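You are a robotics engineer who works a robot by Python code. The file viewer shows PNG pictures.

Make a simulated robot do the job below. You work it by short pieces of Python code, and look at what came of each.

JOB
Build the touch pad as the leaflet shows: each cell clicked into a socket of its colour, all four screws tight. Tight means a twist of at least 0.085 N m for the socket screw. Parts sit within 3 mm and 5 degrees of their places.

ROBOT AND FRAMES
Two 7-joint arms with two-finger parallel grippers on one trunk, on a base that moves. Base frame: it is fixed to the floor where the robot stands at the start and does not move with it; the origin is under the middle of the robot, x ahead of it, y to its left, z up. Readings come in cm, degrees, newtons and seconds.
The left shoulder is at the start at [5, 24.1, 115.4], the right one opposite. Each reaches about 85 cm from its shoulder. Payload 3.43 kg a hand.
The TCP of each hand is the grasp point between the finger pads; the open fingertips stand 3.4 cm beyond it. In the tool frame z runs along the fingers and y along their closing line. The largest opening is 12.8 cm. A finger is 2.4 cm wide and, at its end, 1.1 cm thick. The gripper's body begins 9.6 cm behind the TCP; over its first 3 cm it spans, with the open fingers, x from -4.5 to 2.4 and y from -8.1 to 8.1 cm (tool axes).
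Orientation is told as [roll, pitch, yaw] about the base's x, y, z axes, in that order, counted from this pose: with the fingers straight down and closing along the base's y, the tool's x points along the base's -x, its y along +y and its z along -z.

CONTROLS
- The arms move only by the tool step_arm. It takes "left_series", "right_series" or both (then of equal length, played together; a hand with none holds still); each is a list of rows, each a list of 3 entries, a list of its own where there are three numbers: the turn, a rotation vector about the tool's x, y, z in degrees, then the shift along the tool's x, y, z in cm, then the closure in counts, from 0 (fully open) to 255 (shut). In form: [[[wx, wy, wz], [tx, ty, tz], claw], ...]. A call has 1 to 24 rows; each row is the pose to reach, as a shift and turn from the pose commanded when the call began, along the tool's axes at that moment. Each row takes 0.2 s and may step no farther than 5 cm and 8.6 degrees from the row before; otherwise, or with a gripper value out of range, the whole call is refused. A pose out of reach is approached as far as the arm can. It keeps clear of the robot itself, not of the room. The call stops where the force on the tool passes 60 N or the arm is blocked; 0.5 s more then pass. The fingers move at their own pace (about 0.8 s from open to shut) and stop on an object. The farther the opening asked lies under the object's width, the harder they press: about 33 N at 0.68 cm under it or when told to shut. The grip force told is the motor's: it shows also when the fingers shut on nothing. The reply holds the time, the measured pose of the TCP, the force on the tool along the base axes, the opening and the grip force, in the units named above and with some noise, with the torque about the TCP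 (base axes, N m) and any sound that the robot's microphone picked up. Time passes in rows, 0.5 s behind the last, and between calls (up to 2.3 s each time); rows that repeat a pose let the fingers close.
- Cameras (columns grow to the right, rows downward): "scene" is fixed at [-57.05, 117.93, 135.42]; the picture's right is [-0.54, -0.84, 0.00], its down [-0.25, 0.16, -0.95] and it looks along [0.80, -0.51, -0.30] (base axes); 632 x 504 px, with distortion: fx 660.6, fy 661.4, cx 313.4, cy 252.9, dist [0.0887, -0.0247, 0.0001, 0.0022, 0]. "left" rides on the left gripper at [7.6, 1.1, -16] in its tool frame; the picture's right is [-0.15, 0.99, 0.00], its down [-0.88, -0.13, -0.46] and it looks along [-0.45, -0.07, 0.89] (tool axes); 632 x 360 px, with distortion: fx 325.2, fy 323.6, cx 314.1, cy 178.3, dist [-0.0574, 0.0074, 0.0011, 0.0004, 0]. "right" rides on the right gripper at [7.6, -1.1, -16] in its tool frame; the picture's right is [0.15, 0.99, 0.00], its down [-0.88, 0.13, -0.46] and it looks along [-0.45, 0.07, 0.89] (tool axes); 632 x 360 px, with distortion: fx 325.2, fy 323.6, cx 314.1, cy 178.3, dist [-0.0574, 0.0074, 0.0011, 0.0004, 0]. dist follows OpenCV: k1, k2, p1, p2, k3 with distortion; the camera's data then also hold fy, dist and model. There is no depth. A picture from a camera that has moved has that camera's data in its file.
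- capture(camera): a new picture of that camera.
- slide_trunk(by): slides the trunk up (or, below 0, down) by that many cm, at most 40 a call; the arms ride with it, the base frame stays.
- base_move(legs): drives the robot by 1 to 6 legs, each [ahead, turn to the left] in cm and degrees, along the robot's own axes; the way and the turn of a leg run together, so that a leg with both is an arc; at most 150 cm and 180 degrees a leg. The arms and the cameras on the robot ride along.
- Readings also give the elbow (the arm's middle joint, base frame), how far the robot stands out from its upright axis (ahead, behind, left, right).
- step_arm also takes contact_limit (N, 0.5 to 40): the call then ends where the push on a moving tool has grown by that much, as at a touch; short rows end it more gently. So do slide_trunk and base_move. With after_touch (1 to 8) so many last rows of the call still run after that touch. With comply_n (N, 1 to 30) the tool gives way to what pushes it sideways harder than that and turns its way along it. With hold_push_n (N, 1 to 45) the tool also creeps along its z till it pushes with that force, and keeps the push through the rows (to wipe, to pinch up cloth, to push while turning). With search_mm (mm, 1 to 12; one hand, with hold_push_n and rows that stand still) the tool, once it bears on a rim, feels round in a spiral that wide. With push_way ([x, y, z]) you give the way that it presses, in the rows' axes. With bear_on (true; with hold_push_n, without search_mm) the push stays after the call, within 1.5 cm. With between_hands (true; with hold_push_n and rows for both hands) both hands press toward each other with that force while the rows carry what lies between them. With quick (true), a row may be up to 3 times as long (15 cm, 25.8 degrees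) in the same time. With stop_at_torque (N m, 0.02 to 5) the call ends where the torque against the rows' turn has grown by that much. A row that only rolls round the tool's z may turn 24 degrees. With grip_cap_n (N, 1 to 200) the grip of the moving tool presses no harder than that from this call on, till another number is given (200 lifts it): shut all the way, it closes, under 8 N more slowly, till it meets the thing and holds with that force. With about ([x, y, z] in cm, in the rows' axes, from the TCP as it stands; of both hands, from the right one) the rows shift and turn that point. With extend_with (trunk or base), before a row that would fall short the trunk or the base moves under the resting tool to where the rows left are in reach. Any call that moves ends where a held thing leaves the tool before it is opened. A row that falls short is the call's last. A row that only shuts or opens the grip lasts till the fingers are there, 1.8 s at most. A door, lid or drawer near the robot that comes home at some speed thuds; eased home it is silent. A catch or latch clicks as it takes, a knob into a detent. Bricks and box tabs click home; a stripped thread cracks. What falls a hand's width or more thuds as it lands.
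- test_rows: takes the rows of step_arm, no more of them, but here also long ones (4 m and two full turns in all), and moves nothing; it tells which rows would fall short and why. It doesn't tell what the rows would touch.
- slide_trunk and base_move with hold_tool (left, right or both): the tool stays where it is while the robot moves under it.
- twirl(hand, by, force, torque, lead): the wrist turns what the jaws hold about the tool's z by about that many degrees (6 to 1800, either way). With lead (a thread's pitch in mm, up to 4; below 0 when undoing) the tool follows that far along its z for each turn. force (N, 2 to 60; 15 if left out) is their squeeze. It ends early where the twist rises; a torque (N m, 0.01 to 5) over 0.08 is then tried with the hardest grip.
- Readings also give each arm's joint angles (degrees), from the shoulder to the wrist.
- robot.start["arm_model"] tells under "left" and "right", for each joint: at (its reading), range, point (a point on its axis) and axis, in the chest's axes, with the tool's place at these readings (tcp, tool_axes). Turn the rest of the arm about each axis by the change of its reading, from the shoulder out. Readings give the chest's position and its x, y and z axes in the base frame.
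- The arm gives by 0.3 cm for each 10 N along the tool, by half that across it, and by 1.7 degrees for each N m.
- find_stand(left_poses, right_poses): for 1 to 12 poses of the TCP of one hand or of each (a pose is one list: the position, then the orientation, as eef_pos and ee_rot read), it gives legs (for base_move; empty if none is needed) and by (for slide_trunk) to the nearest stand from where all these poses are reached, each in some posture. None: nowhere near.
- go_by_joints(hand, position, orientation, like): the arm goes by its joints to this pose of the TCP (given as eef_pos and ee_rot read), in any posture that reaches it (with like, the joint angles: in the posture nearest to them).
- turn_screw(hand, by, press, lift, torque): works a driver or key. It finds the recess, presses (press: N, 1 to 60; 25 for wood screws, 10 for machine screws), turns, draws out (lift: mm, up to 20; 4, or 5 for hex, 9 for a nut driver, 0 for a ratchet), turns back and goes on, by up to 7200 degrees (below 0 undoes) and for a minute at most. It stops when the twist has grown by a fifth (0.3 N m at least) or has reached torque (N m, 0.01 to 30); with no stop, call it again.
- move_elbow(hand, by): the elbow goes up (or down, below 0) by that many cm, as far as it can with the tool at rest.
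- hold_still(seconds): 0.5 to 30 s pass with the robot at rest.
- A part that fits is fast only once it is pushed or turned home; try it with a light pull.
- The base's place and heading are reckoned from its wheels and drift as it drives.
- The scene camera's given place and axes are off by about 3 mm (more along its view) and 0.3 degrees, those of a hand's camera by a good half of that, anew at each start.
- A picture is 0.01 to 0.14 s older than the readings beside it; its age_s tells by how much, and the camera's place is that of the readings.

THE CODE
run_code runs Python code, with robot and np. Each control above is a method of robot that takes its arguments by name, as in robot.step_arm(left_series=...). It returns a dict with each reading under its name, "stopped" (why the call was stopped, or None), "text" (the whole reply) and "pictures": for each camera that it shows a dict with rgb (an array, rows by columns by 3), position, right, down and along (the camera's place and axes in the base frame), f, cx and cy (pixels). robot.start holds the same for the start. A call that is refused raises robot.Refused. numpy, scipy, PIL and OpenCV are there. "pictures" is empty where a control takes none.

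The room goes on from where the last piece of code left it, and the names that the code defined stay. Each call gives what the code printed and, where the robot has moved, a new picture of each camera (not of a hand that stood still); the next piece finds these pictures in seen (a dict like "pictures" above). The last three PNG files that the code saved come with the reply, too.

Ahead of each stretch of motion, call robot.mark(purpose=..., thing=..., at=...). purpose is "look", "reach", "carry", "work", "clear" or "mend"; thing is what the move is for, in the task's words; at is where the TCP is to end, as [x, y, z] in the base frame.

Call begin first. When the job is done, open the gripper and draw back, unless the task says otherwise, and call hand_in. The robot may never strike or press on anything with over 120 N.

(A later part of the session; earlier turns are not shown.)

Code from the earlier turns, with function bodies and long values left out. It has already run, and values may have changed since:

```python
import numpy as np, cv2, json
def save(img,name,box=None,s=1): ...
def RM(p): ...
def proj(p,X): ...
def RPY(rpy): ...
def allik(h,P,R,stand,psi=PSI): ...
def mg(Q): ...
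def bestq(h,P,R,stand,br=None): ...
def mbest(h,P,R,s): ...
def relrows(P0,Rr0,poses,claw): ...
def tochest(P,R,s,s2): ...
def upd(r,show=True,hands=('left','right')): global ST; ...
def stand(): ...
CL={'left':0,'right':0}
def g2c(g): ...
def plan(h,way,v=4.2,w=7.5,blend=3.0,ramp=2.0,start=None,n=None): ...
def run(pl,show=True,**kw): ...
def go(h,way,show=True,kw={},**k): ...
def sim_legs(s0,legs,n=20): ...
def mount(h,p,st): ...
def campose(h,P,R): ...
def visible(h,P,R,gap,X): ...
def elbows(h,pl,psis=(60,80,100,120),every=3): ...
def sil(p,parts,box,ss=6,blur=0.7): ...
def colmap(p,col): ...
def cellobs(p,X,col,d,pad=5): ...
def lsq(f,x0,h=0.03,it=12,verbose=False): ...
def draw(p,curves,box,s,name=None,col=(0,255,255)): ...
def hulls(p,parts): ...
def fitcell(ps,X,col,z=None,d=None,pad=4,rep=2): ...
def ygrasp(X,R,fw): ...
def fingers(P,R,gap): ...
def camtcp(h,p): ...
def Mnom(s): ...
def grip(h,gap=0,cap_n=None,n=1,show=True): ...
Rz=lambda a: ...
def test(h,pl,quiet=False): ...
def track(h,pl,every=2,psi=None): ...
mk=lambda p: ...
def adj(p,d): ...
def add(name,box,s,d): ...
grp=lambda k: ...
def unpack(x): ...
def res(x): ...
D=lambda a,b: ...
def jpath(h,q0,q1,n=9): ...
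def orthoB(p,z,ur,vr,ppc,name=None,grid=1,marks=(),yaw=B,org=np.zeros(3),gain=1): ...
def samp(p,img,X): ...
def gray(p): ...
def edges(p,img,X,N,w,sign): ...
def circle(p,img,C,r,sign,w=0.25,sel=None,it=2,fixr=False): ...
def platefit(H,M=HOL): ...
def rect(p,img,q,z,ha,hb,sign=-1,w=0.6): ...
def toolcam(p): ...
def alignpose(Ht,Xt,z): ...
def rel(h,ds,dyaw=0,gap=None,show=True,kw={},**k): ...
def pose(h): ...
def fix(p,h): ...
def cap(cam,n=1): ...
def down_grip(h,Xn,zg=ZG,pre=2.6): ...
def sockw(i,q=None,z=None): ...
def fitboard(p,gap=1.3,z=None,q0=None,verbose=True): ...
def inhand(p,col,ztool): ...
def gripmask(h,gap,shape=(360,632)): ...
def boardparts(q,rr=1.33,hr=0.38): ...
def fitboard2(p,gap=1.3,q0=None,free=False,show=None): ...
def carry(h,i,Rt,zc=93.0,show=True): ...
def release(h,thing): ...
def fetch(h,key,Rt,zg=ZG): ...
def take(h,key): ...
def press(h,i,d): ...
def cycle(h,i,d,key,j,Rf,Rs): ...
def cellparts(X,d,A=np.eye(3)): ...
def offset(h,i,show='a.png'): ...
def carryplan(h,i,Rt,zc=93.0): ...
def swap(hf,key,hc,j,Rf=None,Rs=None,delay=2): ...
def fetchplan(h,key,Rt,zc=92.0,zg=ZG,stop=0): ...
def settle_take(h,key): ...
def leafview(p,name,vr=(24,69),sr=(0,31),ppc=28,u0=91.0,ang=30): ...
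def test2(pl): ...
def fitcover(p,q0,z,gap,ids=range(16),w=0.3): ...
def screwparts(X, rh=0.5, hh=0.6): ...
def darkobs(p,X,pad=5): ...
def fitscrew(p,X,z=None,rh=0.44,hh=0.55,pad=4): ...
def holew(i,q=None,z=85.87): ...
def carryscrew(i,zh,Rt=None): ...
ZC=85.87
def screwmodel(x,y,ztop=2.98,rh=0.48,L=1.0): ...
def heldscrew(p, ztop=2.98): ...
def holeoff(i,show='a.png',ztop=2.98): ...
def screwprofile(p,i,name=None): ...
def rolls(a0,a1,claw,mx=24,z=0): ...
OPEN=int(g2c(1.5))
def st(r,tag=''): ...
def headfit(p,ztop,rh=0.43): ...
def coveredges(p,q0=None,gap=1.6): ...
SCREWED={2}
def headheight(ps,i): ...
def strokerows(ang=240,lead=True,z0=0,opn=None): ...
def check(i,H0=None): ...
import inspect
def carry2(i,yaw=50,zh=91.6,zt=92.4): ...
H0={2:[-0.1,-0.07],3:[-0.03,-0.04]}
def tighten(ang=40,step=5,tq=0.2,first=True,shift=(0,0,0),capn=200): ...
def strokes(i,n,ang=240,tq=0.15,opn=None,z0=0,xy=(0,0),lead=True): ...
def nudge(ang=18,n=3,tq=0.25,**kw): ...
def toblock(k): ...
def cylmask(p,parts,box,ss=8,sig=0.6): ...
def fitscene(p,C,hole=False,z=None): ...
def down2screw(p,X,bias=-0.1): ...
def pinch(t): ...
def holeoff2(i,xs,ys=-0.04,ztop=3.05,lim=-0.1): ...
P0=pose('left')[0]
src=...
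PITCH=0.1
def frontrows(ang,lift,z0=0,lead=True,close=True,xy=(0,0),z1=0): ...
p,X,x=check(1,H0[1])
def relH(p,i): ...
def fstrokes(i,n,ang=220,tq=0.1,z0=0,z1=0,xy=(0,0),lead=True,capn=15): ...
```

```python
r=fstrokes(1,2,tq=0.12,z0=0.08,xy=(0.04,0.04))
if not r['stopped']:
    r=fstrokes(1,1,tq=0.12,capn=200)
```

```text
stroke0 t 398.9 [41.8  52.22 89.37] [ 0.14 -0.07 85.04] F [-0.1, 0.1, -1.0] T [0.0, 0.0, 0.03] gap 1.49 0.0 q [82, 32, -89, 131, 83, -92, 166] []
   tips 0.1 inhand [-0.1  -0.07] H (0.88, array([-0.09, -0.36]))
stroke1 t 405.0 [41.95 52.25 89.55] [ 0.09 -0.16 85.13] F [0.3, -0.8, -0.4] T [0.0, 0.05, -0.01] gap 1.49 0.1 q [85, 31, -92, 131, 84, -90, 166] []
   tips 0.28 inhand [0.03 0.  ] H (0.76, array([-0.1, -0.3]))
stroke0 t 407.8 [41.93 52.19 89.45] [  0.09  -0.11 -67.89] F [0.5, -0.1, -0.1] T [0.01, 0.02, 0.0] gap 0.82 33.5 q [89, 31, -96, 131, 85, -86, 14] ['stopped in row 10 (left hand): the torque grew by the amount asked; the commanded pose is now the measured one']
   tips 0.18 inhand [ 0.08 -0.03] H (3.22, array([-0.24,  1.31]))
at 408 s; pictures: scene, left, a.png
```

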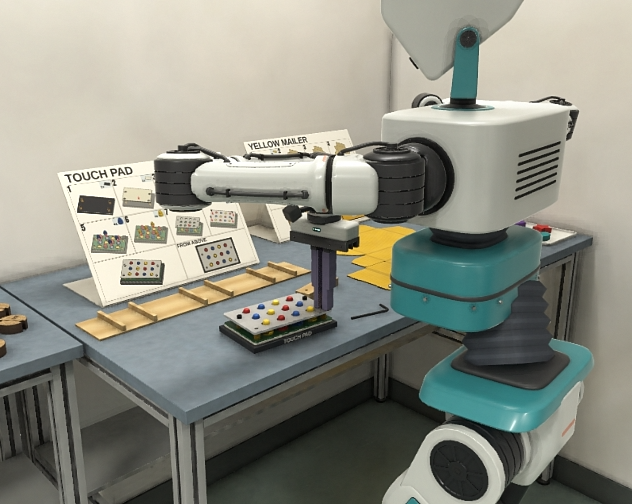

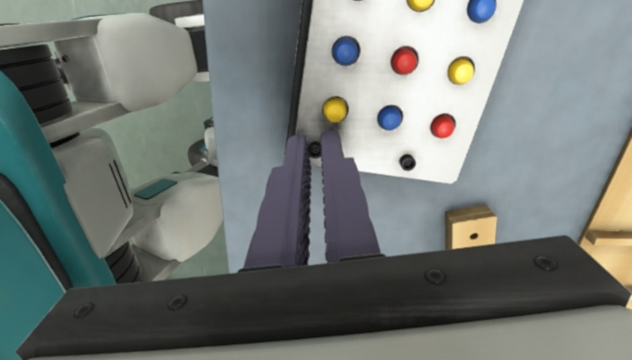

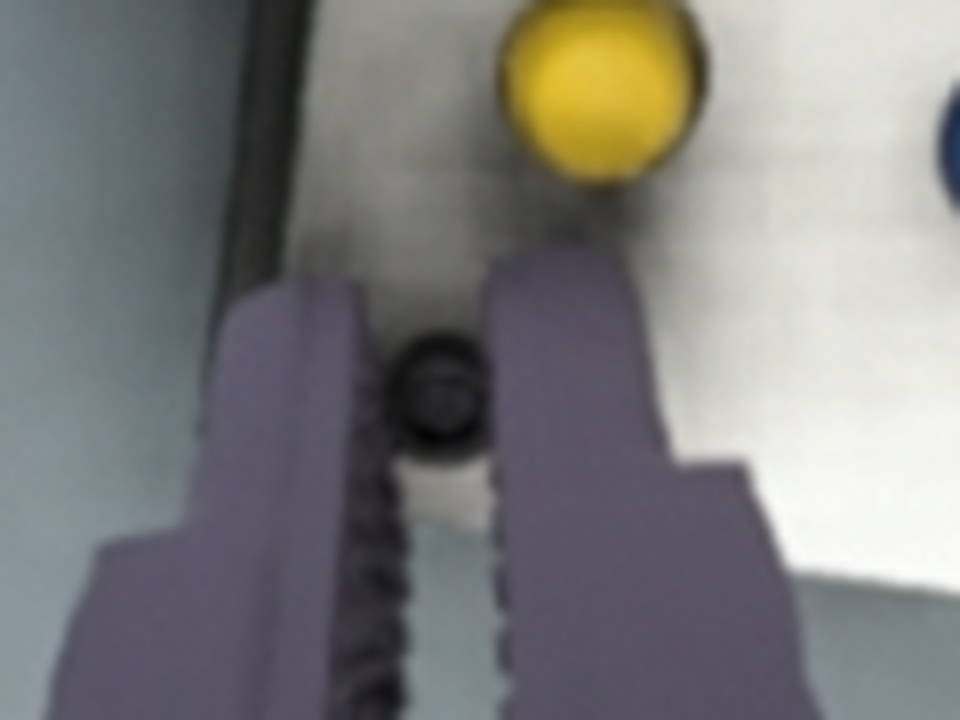

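```python
def finish(n=6,ang=10):
    tz=[]
    for k in range(n):
        r=nudge(ang,1,tq=0.3); tz.append(r['left_ft_torque'][2])
        if r['stopped'] or sum(t>=0.125 for t in tz)>=3: break
    print(tz); return tz
tzFR=finish()
```

```text
nudge t 408.5 [41.88 52.08 89.46] [  0.08  -0.09 -77.58] F [0.6, -0.5, -0.5] T [-0.01, -0.06, 0.06] gap 0.85 32.9 q [89, 31, -96, 131, 85, -86, 4] []
nudge t 409.1 [41.93 52.19 89.48] [ -0.03  -0.1  -87.56] F [0.6, 0.1, -0.2] T [0.05, -0.03, 0.15] gap 0.88 33.0 q [89, 31, -96, 131, 85, -86, -6] []
nudge t 409.7 [41.9  52.17 89.46] [  0.07  -0.13 -97.76] F [0.2, -1.1, 0.8] T [0.0, -0.02, 0.11] gap 0.88 32.9 q [89, 31, -96, 131, 85, -86, -16] []
nudge t 410.2 [41.87 52.15 89.53] [  -0.     -0.08 -107.72] F [0.5, 0.2, 0.4] T [-0.02, -0.02, 0.05] gap 0.88 33.0 q [89, 31, -96, 131, 85, -86, -26] []
nudge t 410.7 [41.85 52.17 89.48] [  -0.01   -0.15 -117.7 ] F [-0.7, -0.1, 0.5] T [0.02, 0.05, 0.06] gap 0.81 32.5 q [89, 31, -96, 131, 86, -86, -36] []
nudge t 411.2 [41.81 52.18 89.56] [  -0.35   -0.36 -127.59] F [-2.4, -0.6, 0.5] T [0.04, 0.13, 0.1] gap 0.8 32.8 q [89, 31, -96, 131, 86, -86, -46] []
[0.06, 0.15, 0.11, 0.05, 0.06, 0.1]
at 411 s; pictures: scene, left
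```

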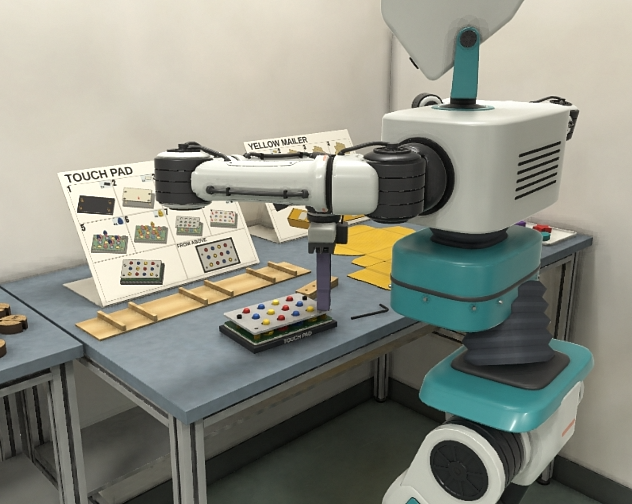

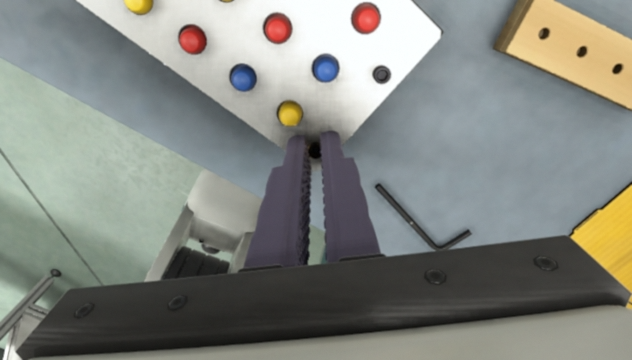

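```python
pFR,p,X=toblock(3)
sB=cap('scene'); save(sB['rgb'],'b.png',(215,285,345,360),8)
```

```text
t 414.9 stopped: None ["left joints allow a turn about the tool's z of: [150.0, -190.0]", 'stops so far: 1'] base [17.19, 34.57, 18.7] chest [17.13, 34.55, 116.02]
  left [60.43, 38.95, 90.6] [0.0, -0.1, -84.6] F [-0.4, 0.2, 0.2] T [0.0, 0.01, -0.01] gap 2.52 0.1 q [90, -5, -94, 76, 91, -86, -23] elb [ 57.  54. 116.]
screw [60.55 38.95 84.68] 0.11 cam tcp [60.59 38.99 90.55] [60.51 38.97 90.58]
at 415 s; pictures: scene, left, a.png, b.png
```

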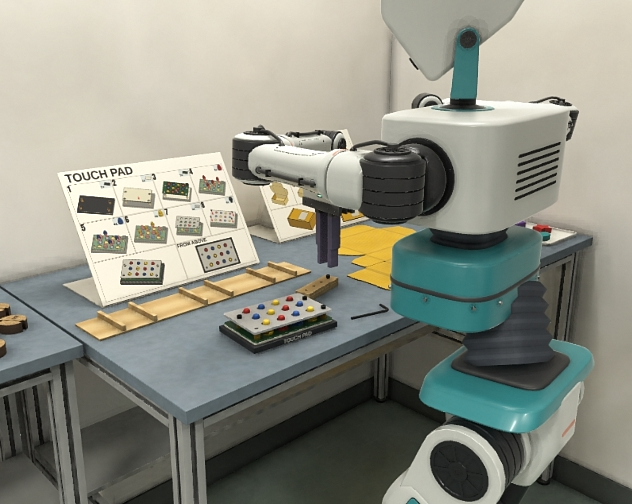

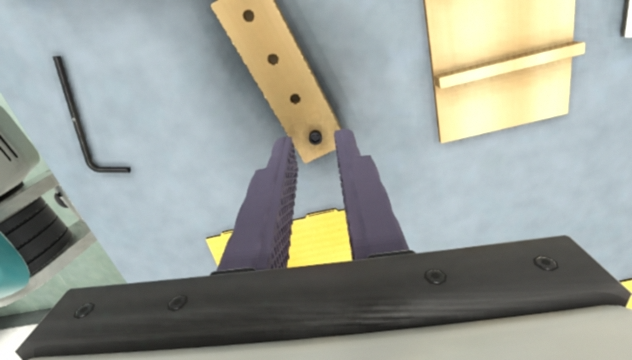

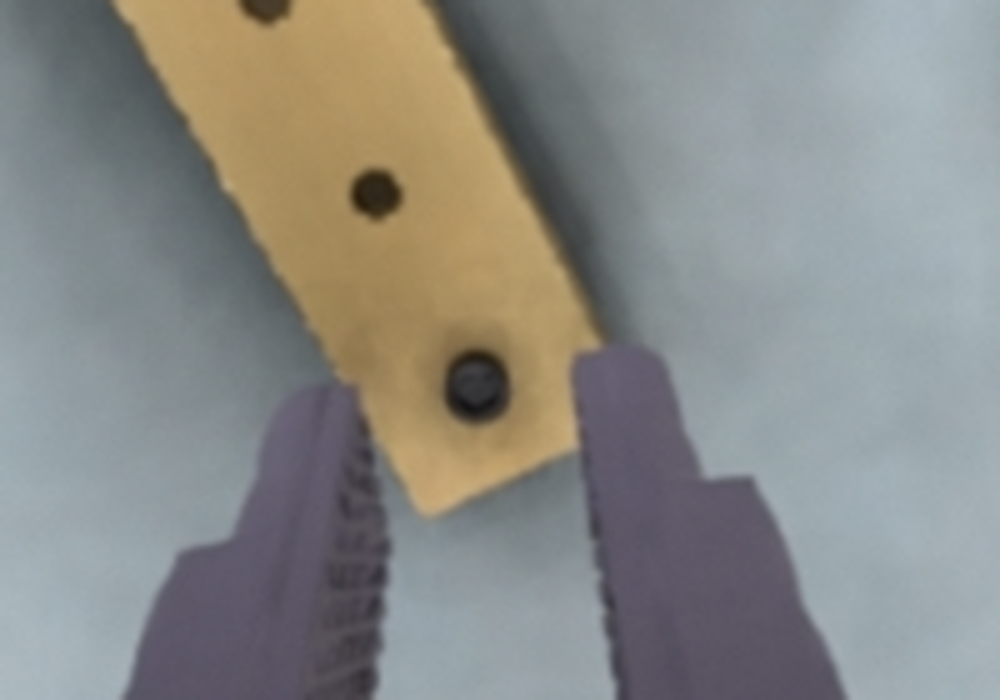

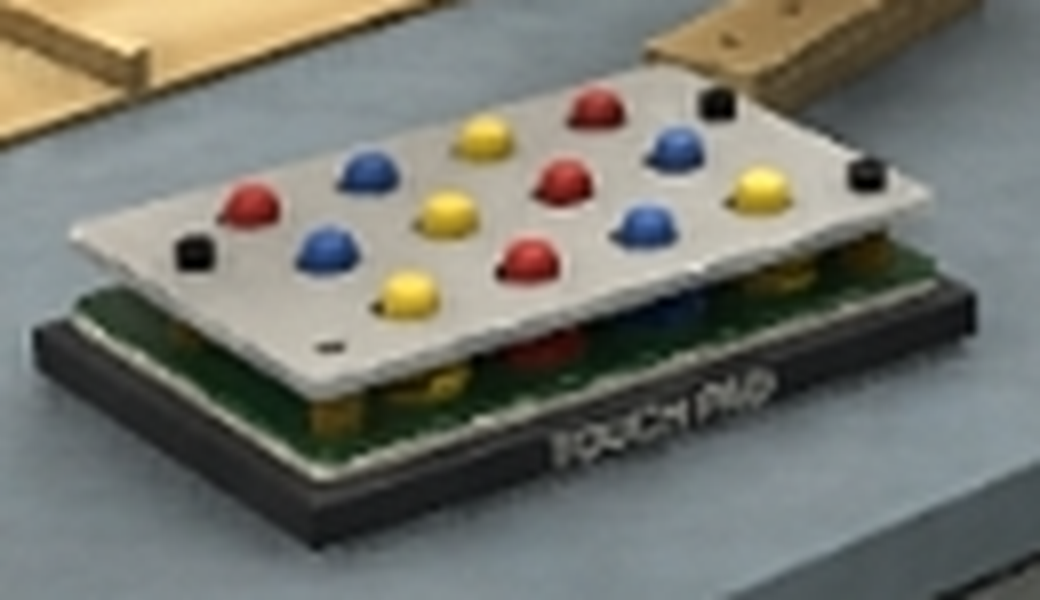

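```python
t=down2screw(p,X,-0.08)
```

```text
t 416.5 stopped: None ["left joints allow a turn about the tool's z of: [150.0, -190.0]", 'stops so far: 1'] base [17.19, 34.57, 18.7] chest [17.13, 34.55, 116.02]
  left [60.47, 38.89, 87.72] [0.0, -0.1, -84.2] F [-0.5, -0.3, -0.4] T [0.03, 0.01, 0.02] gap 2.33 0.0 q [87, -5, -96, 75, 89, -84, -22] elb [ 57.  54. 114.]
[60.43 38.92 84.68] 0.15 [60.42 38.89 87.7 ] in tool [0.04 0.01 3.02] rim (array([-0.05,  0.03,  3.05]), np.float64(0.010633284522733044))
at 417 s; pictures: scene, left, a.png
```

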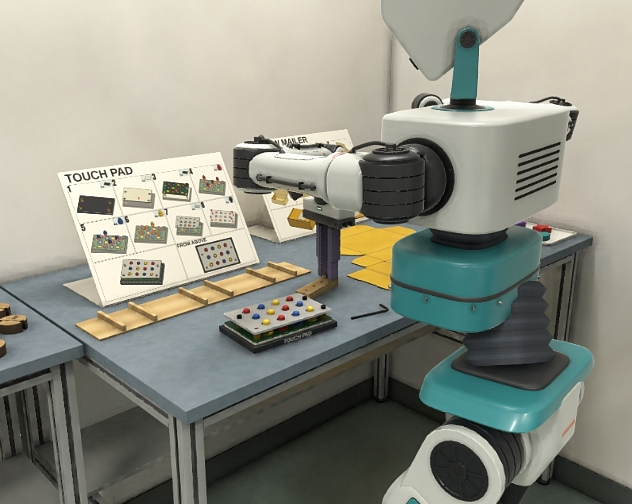

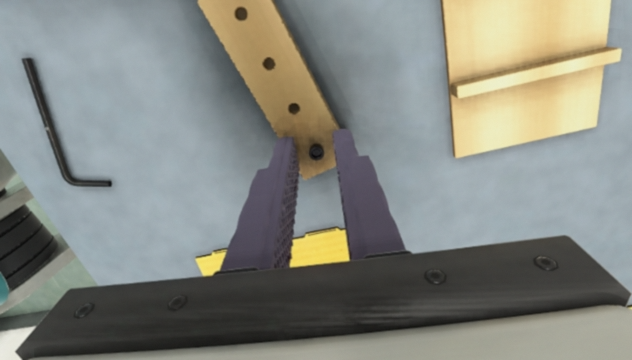

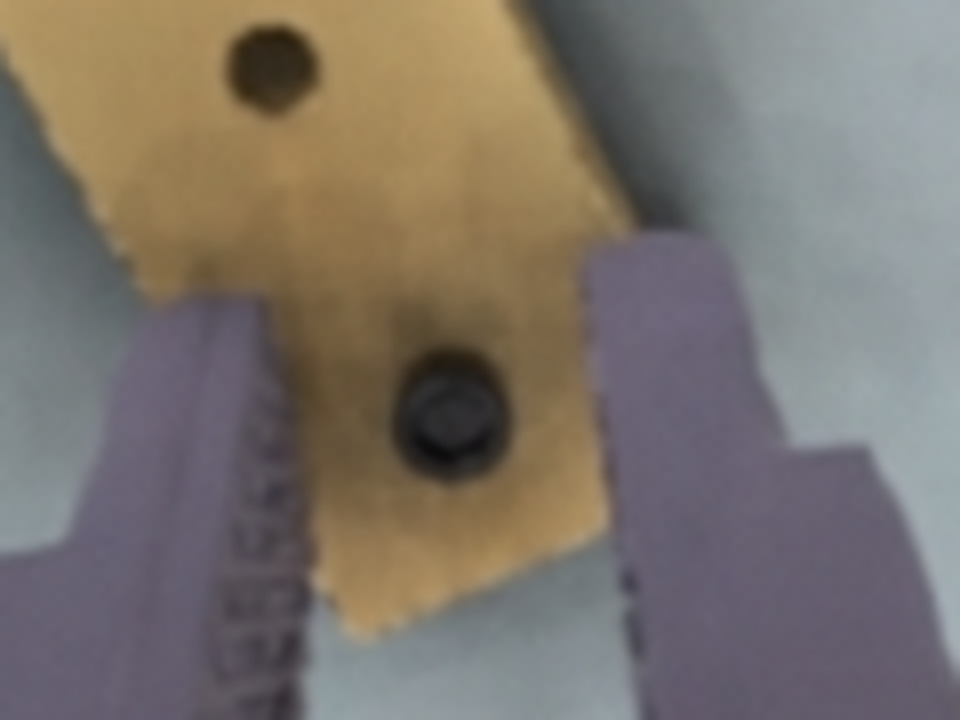

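```python
r=pinch(t)
if 0.7<r['left_finger_gap']<1.0:
    r=carry2(0,yaw=110,zt=93.0)
    if r:
        p=cap('left'); Xh,e=headfit(p,3.05); print(Xh,heldscrew(p,3.05))
        off=holeoff2(0,Xh[0]+0.02,lim=-0.55)
```

```text
pinch t 418.0 [60.48 38.86 87.76] [  0.06  -0.1  -84.1 ] F [-0.4, -0.5, 0.4] T [-0.01, 0.0, -0.01] gap 0.77 26.3 q [87, -5, -95, 75, 89, -84, -22] []
27 [[ 60.48  38.86  88.09 -82.52]
 [ 60.48  38.87  89.07 -77.79]
 [ 60.36  39.04  90.2  -69.9 ]
 [ 60.2   39.26  91.18 -62.01]
 [ 60.04  39.5   92.13 -54.12]
 [ 59.71  39.97  92.48 -46.23]
 [ 59.34  40.49  92.68 -38.34]
 [ 58.98  41.01  92.88 -30.45]]
test left left hand would fall short: row 22, 23, 24 (row 22: joint 7 at its end (1 is at the shoulder); short by 0.1 cm and 32.0 degrees; another posture of the arm reaches the last pose; with extend_with the robot looks for a place from which the rows are in reach)
at 418 s; pictures: scene, left
```

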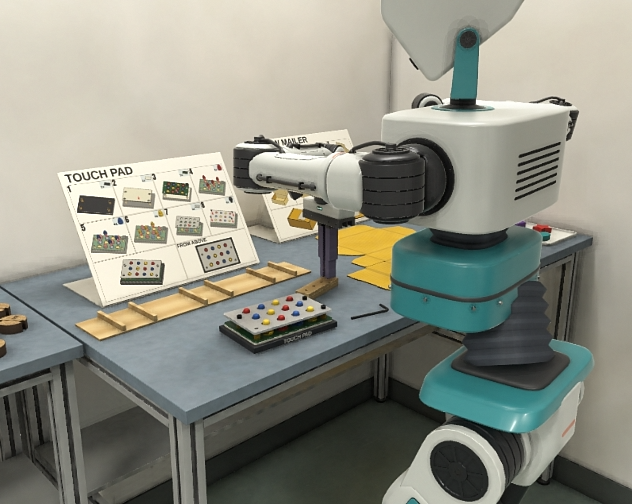

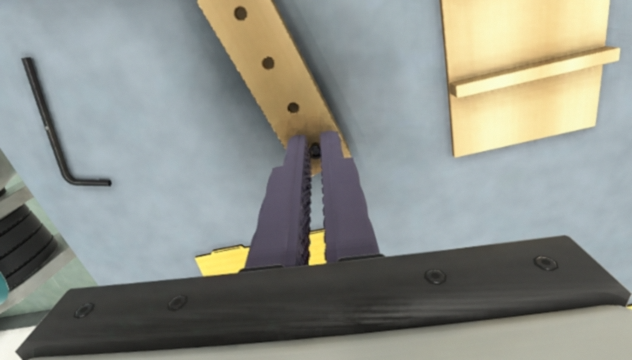

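```python
P,R=pose('left'); H=holew(0); H[2]=91.6
for y0,y1 in ((-38,-258),(-38,-240),(-38,-220),(-38,75),(-38,100)):
    ps=[(np.r_[P[:2],93],R)]+[(P+(H-P)*f+[0,0,5*(1-f)+1],RPY([0,0,-84.4+(y0+84.4)*f])) for f in np.linspace(.1,1,10)]+[(H-[0,0,2],RPY([0,0,y0]))]
    rows=relrows(P,R,ps,[255]*len(ps))
    ps2=[(H-[0,0,2],RPY([0,0,y])) for y in np.linspace(y0,y1,12)[1:]]
    rows+=relrows(P,R,ps2,[255]*len(ps2))
    r=robot.test_rows(left_series=rows); print(y0,y1,r['text'][:250])
```

```text
-38 -258 left hand would fall short: row 22, 23 (row 22: joint 7 at its end (1 is at the shoulder); short by 0.2 cm and 13.0 degrees; another posture of the arm reaches the last pose; with extend_with the robot looks for a place from which the rows are in rea
-38 -240 left hand would fall short: row 23 (row 23: joint 7 at its end (1 is at the shoulder); short by 0.1 cm and 16.0 degrees; another posture of the arm reaches the last pose; with extend_with the robot looks for a place from which the rows are in reach)
-38 -220 every row is in reach
-38 75 every row is in reach
-38 100 left hand would fall short: row 23 (row 23: joint 7 at its end (1 is at the shoulder); short by 0.2 cm and 34.0 degrees; another posture of the arm reaches the last pose; with extend_with the robot looks for a place from which the rows are in reach)
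at 418 s; pictures: scene
```

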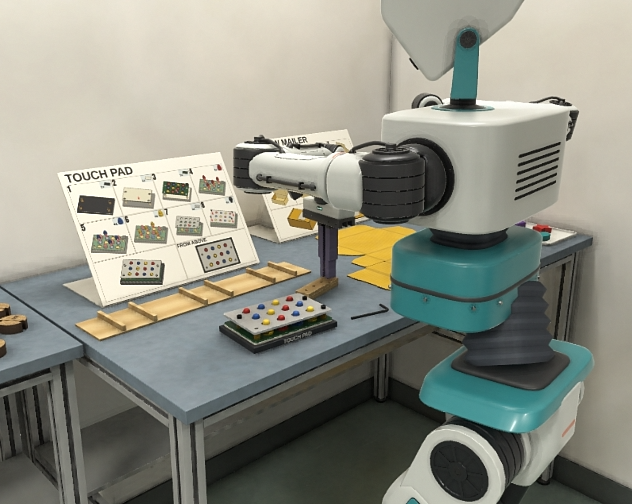

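```python
r=carry2(0,yaw=66,zt=93.0)
if r:
    p=cap('left'); Xh,e=headfit(p,3.05); print(Xh,heldscrew(p,3.05))
    off=holeoff2(0,Xh[0]+0.02,lim=-0.55)
```

```text
23 [[ 60.48  38.86  88.19 -82.54]
 [ 60.46  38.89  89.36 -77.88]
 [ 60.28  39.15  90.69 -70.1 ]
 [ 60.08  39.44  91.93 -62.32]
 [ 59.69  39.99  92.48 -54.54]
 [ 59.23  40.66  92.74 -46.76]
 [ 58.66  41.47  92.98 -39.07]
 [ 57.3   43.41  93.   -32.05]]
t 423.1 stopped: None ["left joints allow a turn about the tool's z of: [280.0, -50.0]", 'stops so far: 1'] base [17.19, 34.57, 18.7] chest [17.13, 34.56, 115.85]
  left [40.28, 67.61, 91.63] [0.3, -0.2, 65.8] F [0.3, -0.2, 1.4] T [-0.01, 0.01, 0.0] gap 0.77 26.5 q [97, 64, -99, 134, 90, -86, 116] elb [ 37.  84. 117.]
[ 0.05 -0.03  3.1 ] 0.08884718422606969
hole [40.37 67.66 85.87] 0.012 off [ 0.01 -0.11 -1.32]
at 423 s; pictures: scene, left, a.png
```

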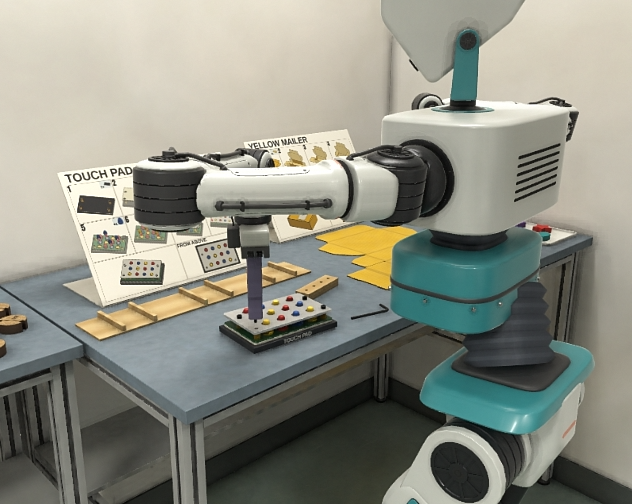

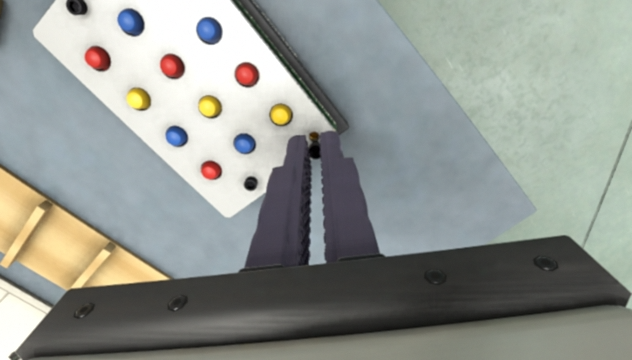

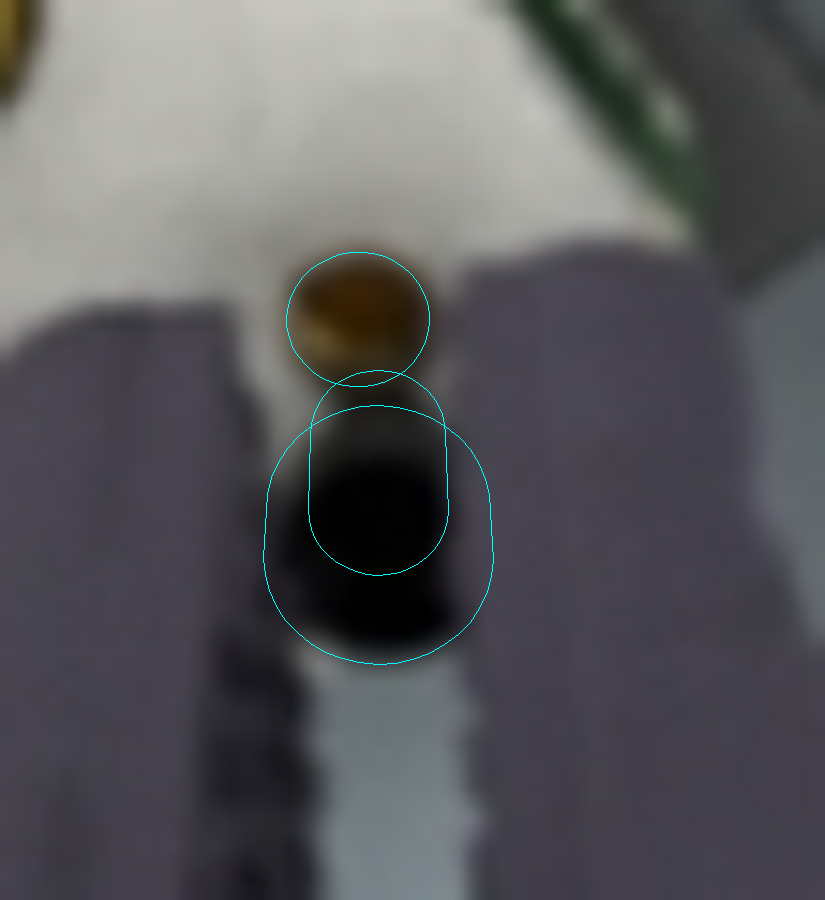

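```python
P0=pose('left')[0]
r=rel('left',[[-0.03,-0.15,-0.45]],v=0.3,ramp=1)
print(pose('left')[0]-P0)
off=holeoff2(0,0.07)
```

```text
t 423.9 stopped: None ["left joints allow a turn about the tool's z of: [290.0, -50.0]", 'stops so far: 1'] base [17.19, 34.57, 18.7] chest [17.13, 34.56, 115.86]
  left [40.45, 67.45, 91.18] [0.1, -0.2, 65.6] F [-0.6, -0.5, 0.1] T [-0.02, 0.01, -0.04] gap 0.77 26.8 q [96, 63, -99, 134, 89, -86, 117] elb [ 38.  84. 117.]
[ 0.08 -0.26 -0.49]
hole [40.32 67.57 85.87] 0.019 off [ 0.03  0.16 -0.79]
at 424 s; pictures: scene, left, a.png
```

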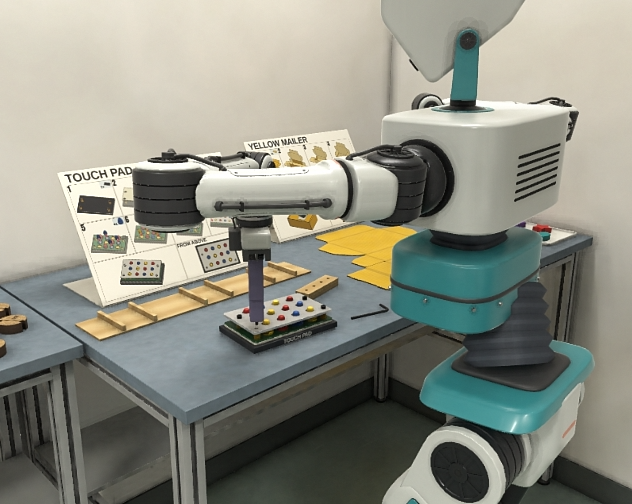

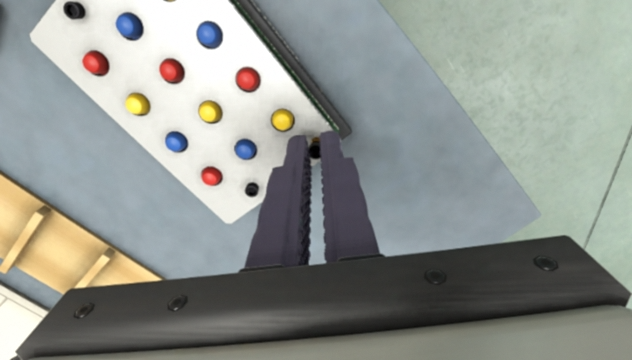

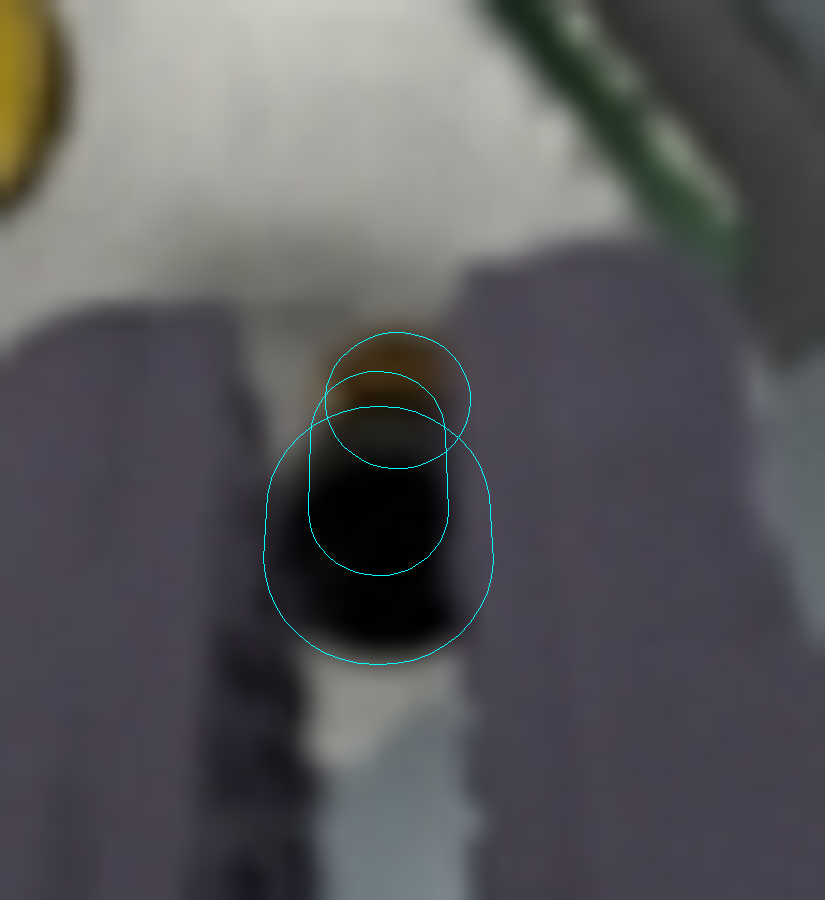

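```python
P0=pose('left')[0]
r=rel('left',[[-0.02,0.06,-0.3],[-0.02,0.06,-1.6]],kw=dict(contact_limit=3),v=0.3,ramp=1,blend=0.2)
print(pose('left')[0]-P0)
SCREWED.add(0)
p=cap('left'); print(headfit(p,3.05),pose('left')[0][2]-3.4-ZC); save(p['rgb'],'a.png',(260,100,380,190),8); p,X,x=check(0,H0[0])
```

```text
t 425.7 stopped: stopped in row 7 (left hand): the force on the tool changed by as much as was asked; the commanded pose now lies on the row's line, as far along as the tool got ["left joints allow a turn about the tool's z of: [290.0, -50.0]", 'stops so far: 1', "stopped in row 7 (left hand): the force on the tool changed by as much as was asked; the commanded pose now lies on the row's line, as far along as the tool got"] base [17.19, 34.57, 18.7] chest [17.12, 34.56, 115.85]
  left [40.26, 67.49, 90.1] [0.0, -0.2, 65.6] F [-0.2, -0.2, -0.9] T [-0.02, -0.09, -0.03] gap 0.77 26.5 q [94, 64, -100, 134, 87, -85, 117] elb [ 38.  83. 117.]
[-0.07  0.1  -1.15]
(array([ 0.07, -0.02,  3.1 ]), np.float64(0.0055637151700342335)) 0.7733143323464731
  cover [45.29 60.4   5.08  1.  ] tips over cover 0.75 by reading 0.77 inhand [ 0.08 -0.04] loc [0.18 0.21] H 0.92
at 426 s; pictures: scene, left, a.png
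```

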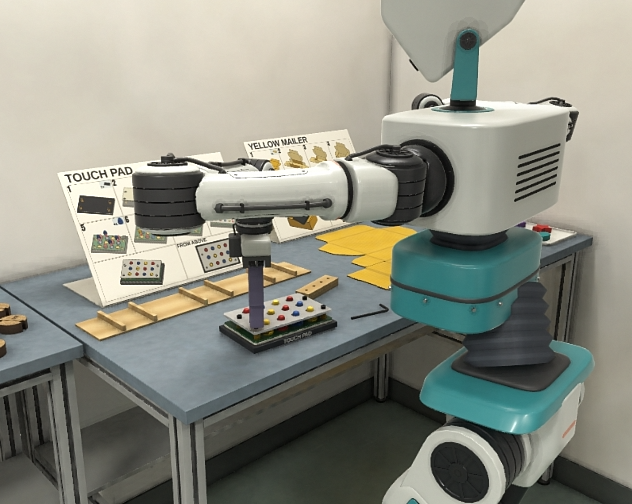

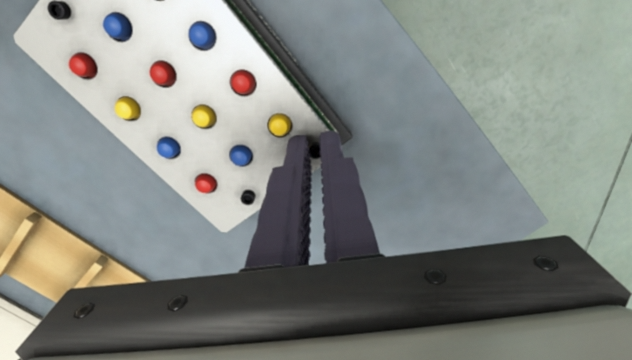

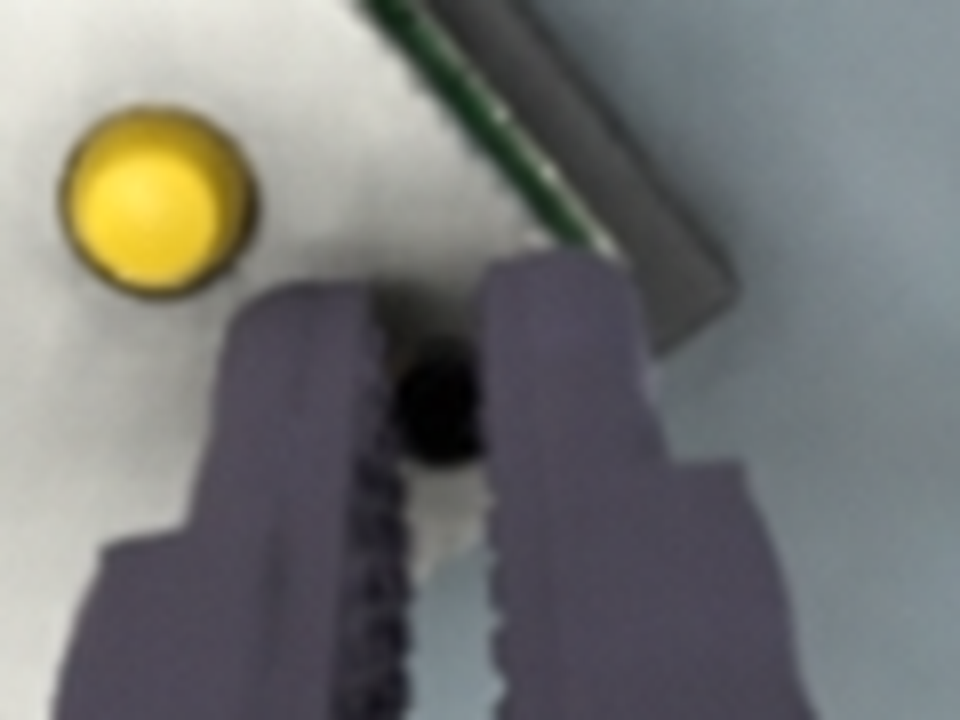

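```python
def frontrows2(ang,back,lift,z0=0,lead=True,close=True,xy=(0,0),z1=0):
    dz=PITCH*ang/360 if lead else 0; x,y=map(float,xy)
    a=rolls(0,ang,255)
    for r_ in a: r_[1]=[x,y,z0+dz*r_[0][2]/ang]
    b=[[[0,0,float(ang-3)],[x,y,z0+dz-0.7*lift],OPEN]]; c=rolls(ang-3,ang-back,OPEN)
    for r_ in c:
        t=r_[0][2]-(ang-back); f=min(1,t/60); r_[1]=[x,y,z0+dz+z1*(1-t/back)-lift*f]
    return ([[[0,0,0],[x,y,z0],255]] if close else [])+a+[[[0,0,float(ang)],[x,y,z0+dz],OPEN]]+b+c
def fl(n,ang=182,back=182,tq=0.12,z0=0,z1=0,xy=(0,0),capn=15):
    for k in range(n):
        tips=pose('left')[0][2]-3.4-ZC; lift=max(0,1.0-tips+0.07+(z0 if k==0 else 0))
        rows=frontrows2(ang,back,lift,z0 if k==0 else 0,tips>0.28,CL['left']<250,xy if k==0 else (0,0),z1 if k==0 else 0)
        r=robot.step_arm(left_series=rows,stop_at_torque=tq,grip_cap_n=capn,quick=True)
        st(r,f'stroke{k}'); p,X,x=check(0,H0[0]); print('   relH',relH(p,0))
        if r['stopped']: CL['left']=255; break
        CL['left']=rows[-1][2]
    save(p['rgb'],'a.png',(260,100,380,190),8); return r
print(len(frontrows2(279,182,0.4,0.05,True,False)))
robot.mark(purpose='work',thing='screw',at=list(pose('left')[0]))
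r=fl(1,279,182,tq=0.15,z0=0.06,z1=0.06)
```

```text
24
stroke0 t 431.3 [40.45 67.72 89.74] [  0.25   0.01 -30.9 ] F [0.0, 0.7, 0.0] T [-0.01, 0.04, 0.03] gap 1.48 0.2 q [95, 64, -100, 134, 87, -84, 20] []
  cover [45.54 59.55  5.3   1.  ] tips over cover 0.51 by reading 0.47 inhand [-0.08 -0.14] loc [0.18 0.55] H -0.59
   relH (0.6, array([-0.25,  0.1 ]))
at 431 s; pictures: scene, left, a.png
```

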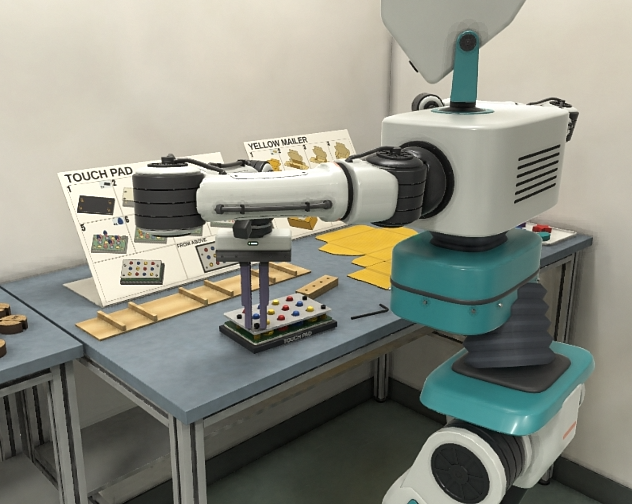

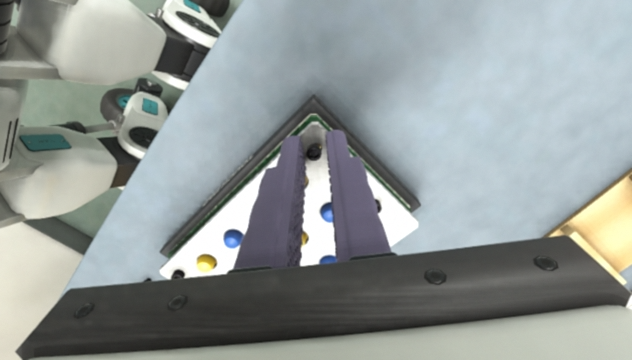

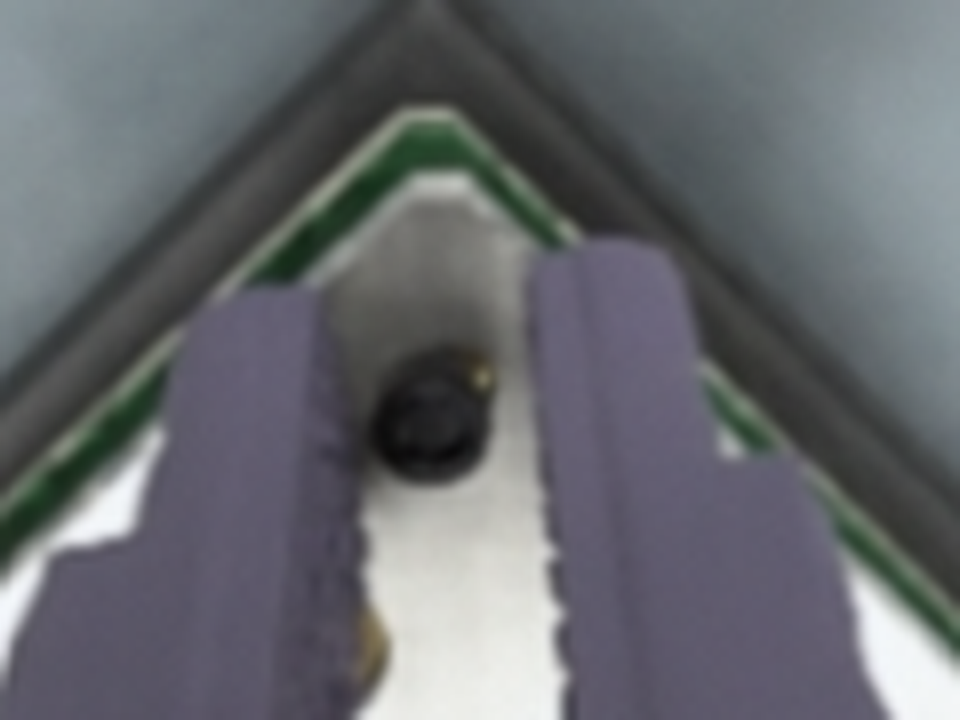

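```python
def relH(p,i):
    q=toolcam(p); X,e=headfit(p,3.05); uv=proj(q,X); g=p['rgbf'][:,:,0]
    col=g[112:128,313:317].mean(1); t=np.linspace(0,15,151); pr=np.interp(t,np.arange(16),col); k=np.argmin(pr[30:100])+30; hi=pr[k:].max(); j=k+np.nonzero(pr[k:]>(pr[k]+hi)/2)[0][0]
    return round(float(uv[1]-112-t[j]),2)
print(relH(cap('left'),0))
r=fl(3,xy=(0,-0.09))
```

```text
33.21
stroke0 t 436.5 [40.37 67.51 89.71] [  0.08  -0.01 -30.95] F [1.2, 0.8, -0.7] T [-0.01, 0.02, -0.04] gap 1.54 0.1 q [94, 64, -101, 134, 86, -84, 20] []
  cover [45.71 55.78  5.32  1.  ] tips over cover 0.47 by reading 0.44 inhand [-0.01 -0.01] loc [0.18 4.27] H -6.79
   relH 32.79
stroke1 t 442.0 [40.42 67.63 89.63] [  0.15   0.04 -30.93] F [-0.2, -0.9, 0.8] T [0.03, -0.01, 0.02] gap 1.55 0.1 q [95, 64, -101, 133, 87, -84, 20] []
  cover [44.54 68.03  4.74  1.  ] tips over cover 0.36 by reading 0.36 inhand [-0.02 -0.15] loc [ 0.16 -8.03] H 13.78
   relH 32.96
stroke2 t 447.7 [40.3  67.55 89.73] [  0.14   0.15 -31.18] F [0.7, 0.0, -1.5] T [-0.01, -0.02, -0.01] gap 1.55 0.0 q [98, 63, -103, 134, 88, -83, 20] []
  cover [44.37 69.88  4.83  1.  ] tips over cover 0.4 by reading 0.46 inhand [-0.05 -0.03] loc [ 0.15 -9.85] H 16.73
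   relH 32.36
at 448 s; pictures: scene, a.png
```

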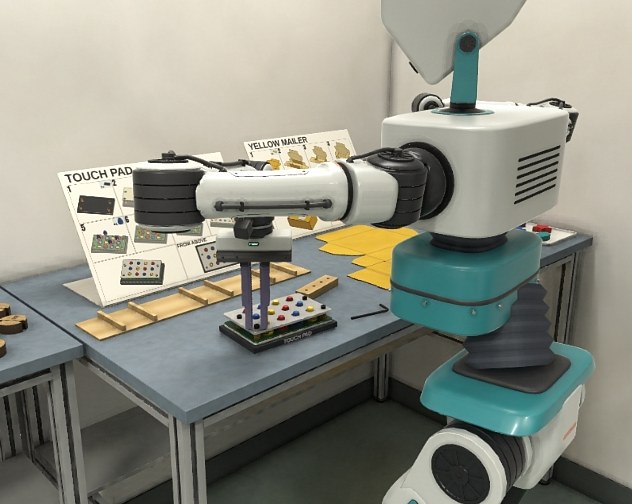

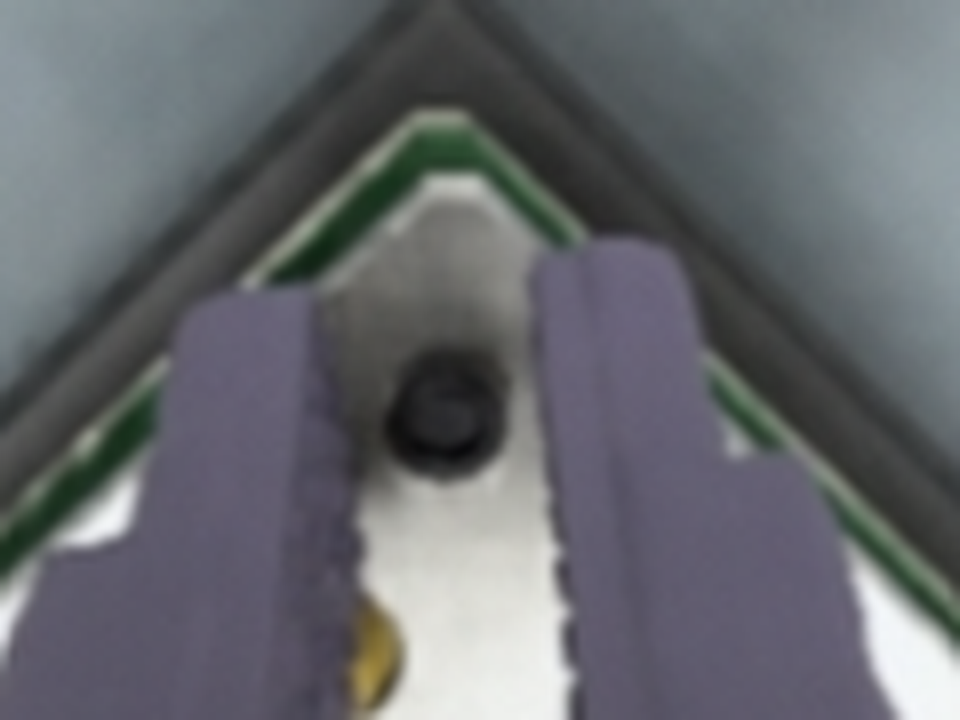

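```python
r=fl(3)
if not r['stopped']: r=fl(1,capn=200)
```

```text
stroke0 t 453.2 [40.37 67.47 89.66] [ -0.01   0.17 -30.77] F [0.6, -0.3, 0.5] T [0.01, 0.03, 0.01] gap 1.53 0.0 q [96, 63, -102, 134, 87, -83, 20] []
  cover [44.85 64.97  5.53  1.  ] tips over cover 0.34 by reading 0.39 inhand [ 0.05 -0.  ] loc [ 0.15 -4.96] H 8.71
   relH 32.23
stroke1 t 458.8 [40.43 67.41 89.68] [  0.18   0.26 -30.87] F [-0.1, -0.2, -0.5] T [-0.03, -0.02, -0.02] gap 1.52 0.0 q [99, 63, -105, 134, 88, -82, 20] []
  cover [46.33 52.33  5.29  1.  ] tips over cover 0.42 by reading 0.41 inhand [-0.03  0.02] loc [-0.    7.69] H -12.8
   relH 32.2
stroke2 t 464.0 [40.43 67.51 89.49] [  0.06  -0.11 -30.87] F [0.8, 0.0, 0.4] T [0.02, 0.0, 0.01] gap 1.52 0.1 q [99, 63, -105, 134, 88, -82, 20] []
  cover [45.49 59.05  5.32  1.  ] tips over cover 0.25 by reading 0.22 inhand [ 0.03 -0.05] loc [0.07 1.  ] H -1.53
   relH 32.02
stroke0 t 466.1 [40.32 67.46 89.42] [  -0.19   -0.1  -132.32] F [-0.2, 1.8, 0.7] T [-0.02, -0.03, -0.07] gap 0.84 33.1 q [98, 63, -106, 133, 87, -82, -81] ['stopped in row 8 (left hand): the torque grew by the amount asked; the commanded pose is now the measured one']
  cover [45.37 60.36  5.28  1.  ] tips over cover 0.21 by reading 0.15 inhand [ 0.04 -0.03] loc [-0.32 -0.15] H 0.59
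Traceback (most recent call last):
  File "code133", line 3, in <module>
    if not r['stopped']: r=fl(1,capn=200)
                           ~~^^^^^^^^^^^^
  File "code131", line 15, in fl
    st(r,f'stroke{k}'); p,X,x=check(0,H0[0]); print('   relH',relH(p,0))
                                                              ~~~~^^^^^
  File "code132", line 4, in relH
    col=g[112:128,313:317].mean(1); t=np.linspace(0,15,151); pr=np.interp(t,np.arange(16),col); k=np.argmin(pr[30:100])+30; hi=pr[k:].max(); j=k+np.nonzero(pr[k:]>(pr[k]+hi)/2)[0][0]
                                                                                                                                                 ~~~~~~~~~~~~~~~~~~~~~~~~~~~~~~~~~~^^^
IndexError: index 0 is out of bounds for axis 0 with size 0
at 466 s; pictures: scene, left, a.png
```

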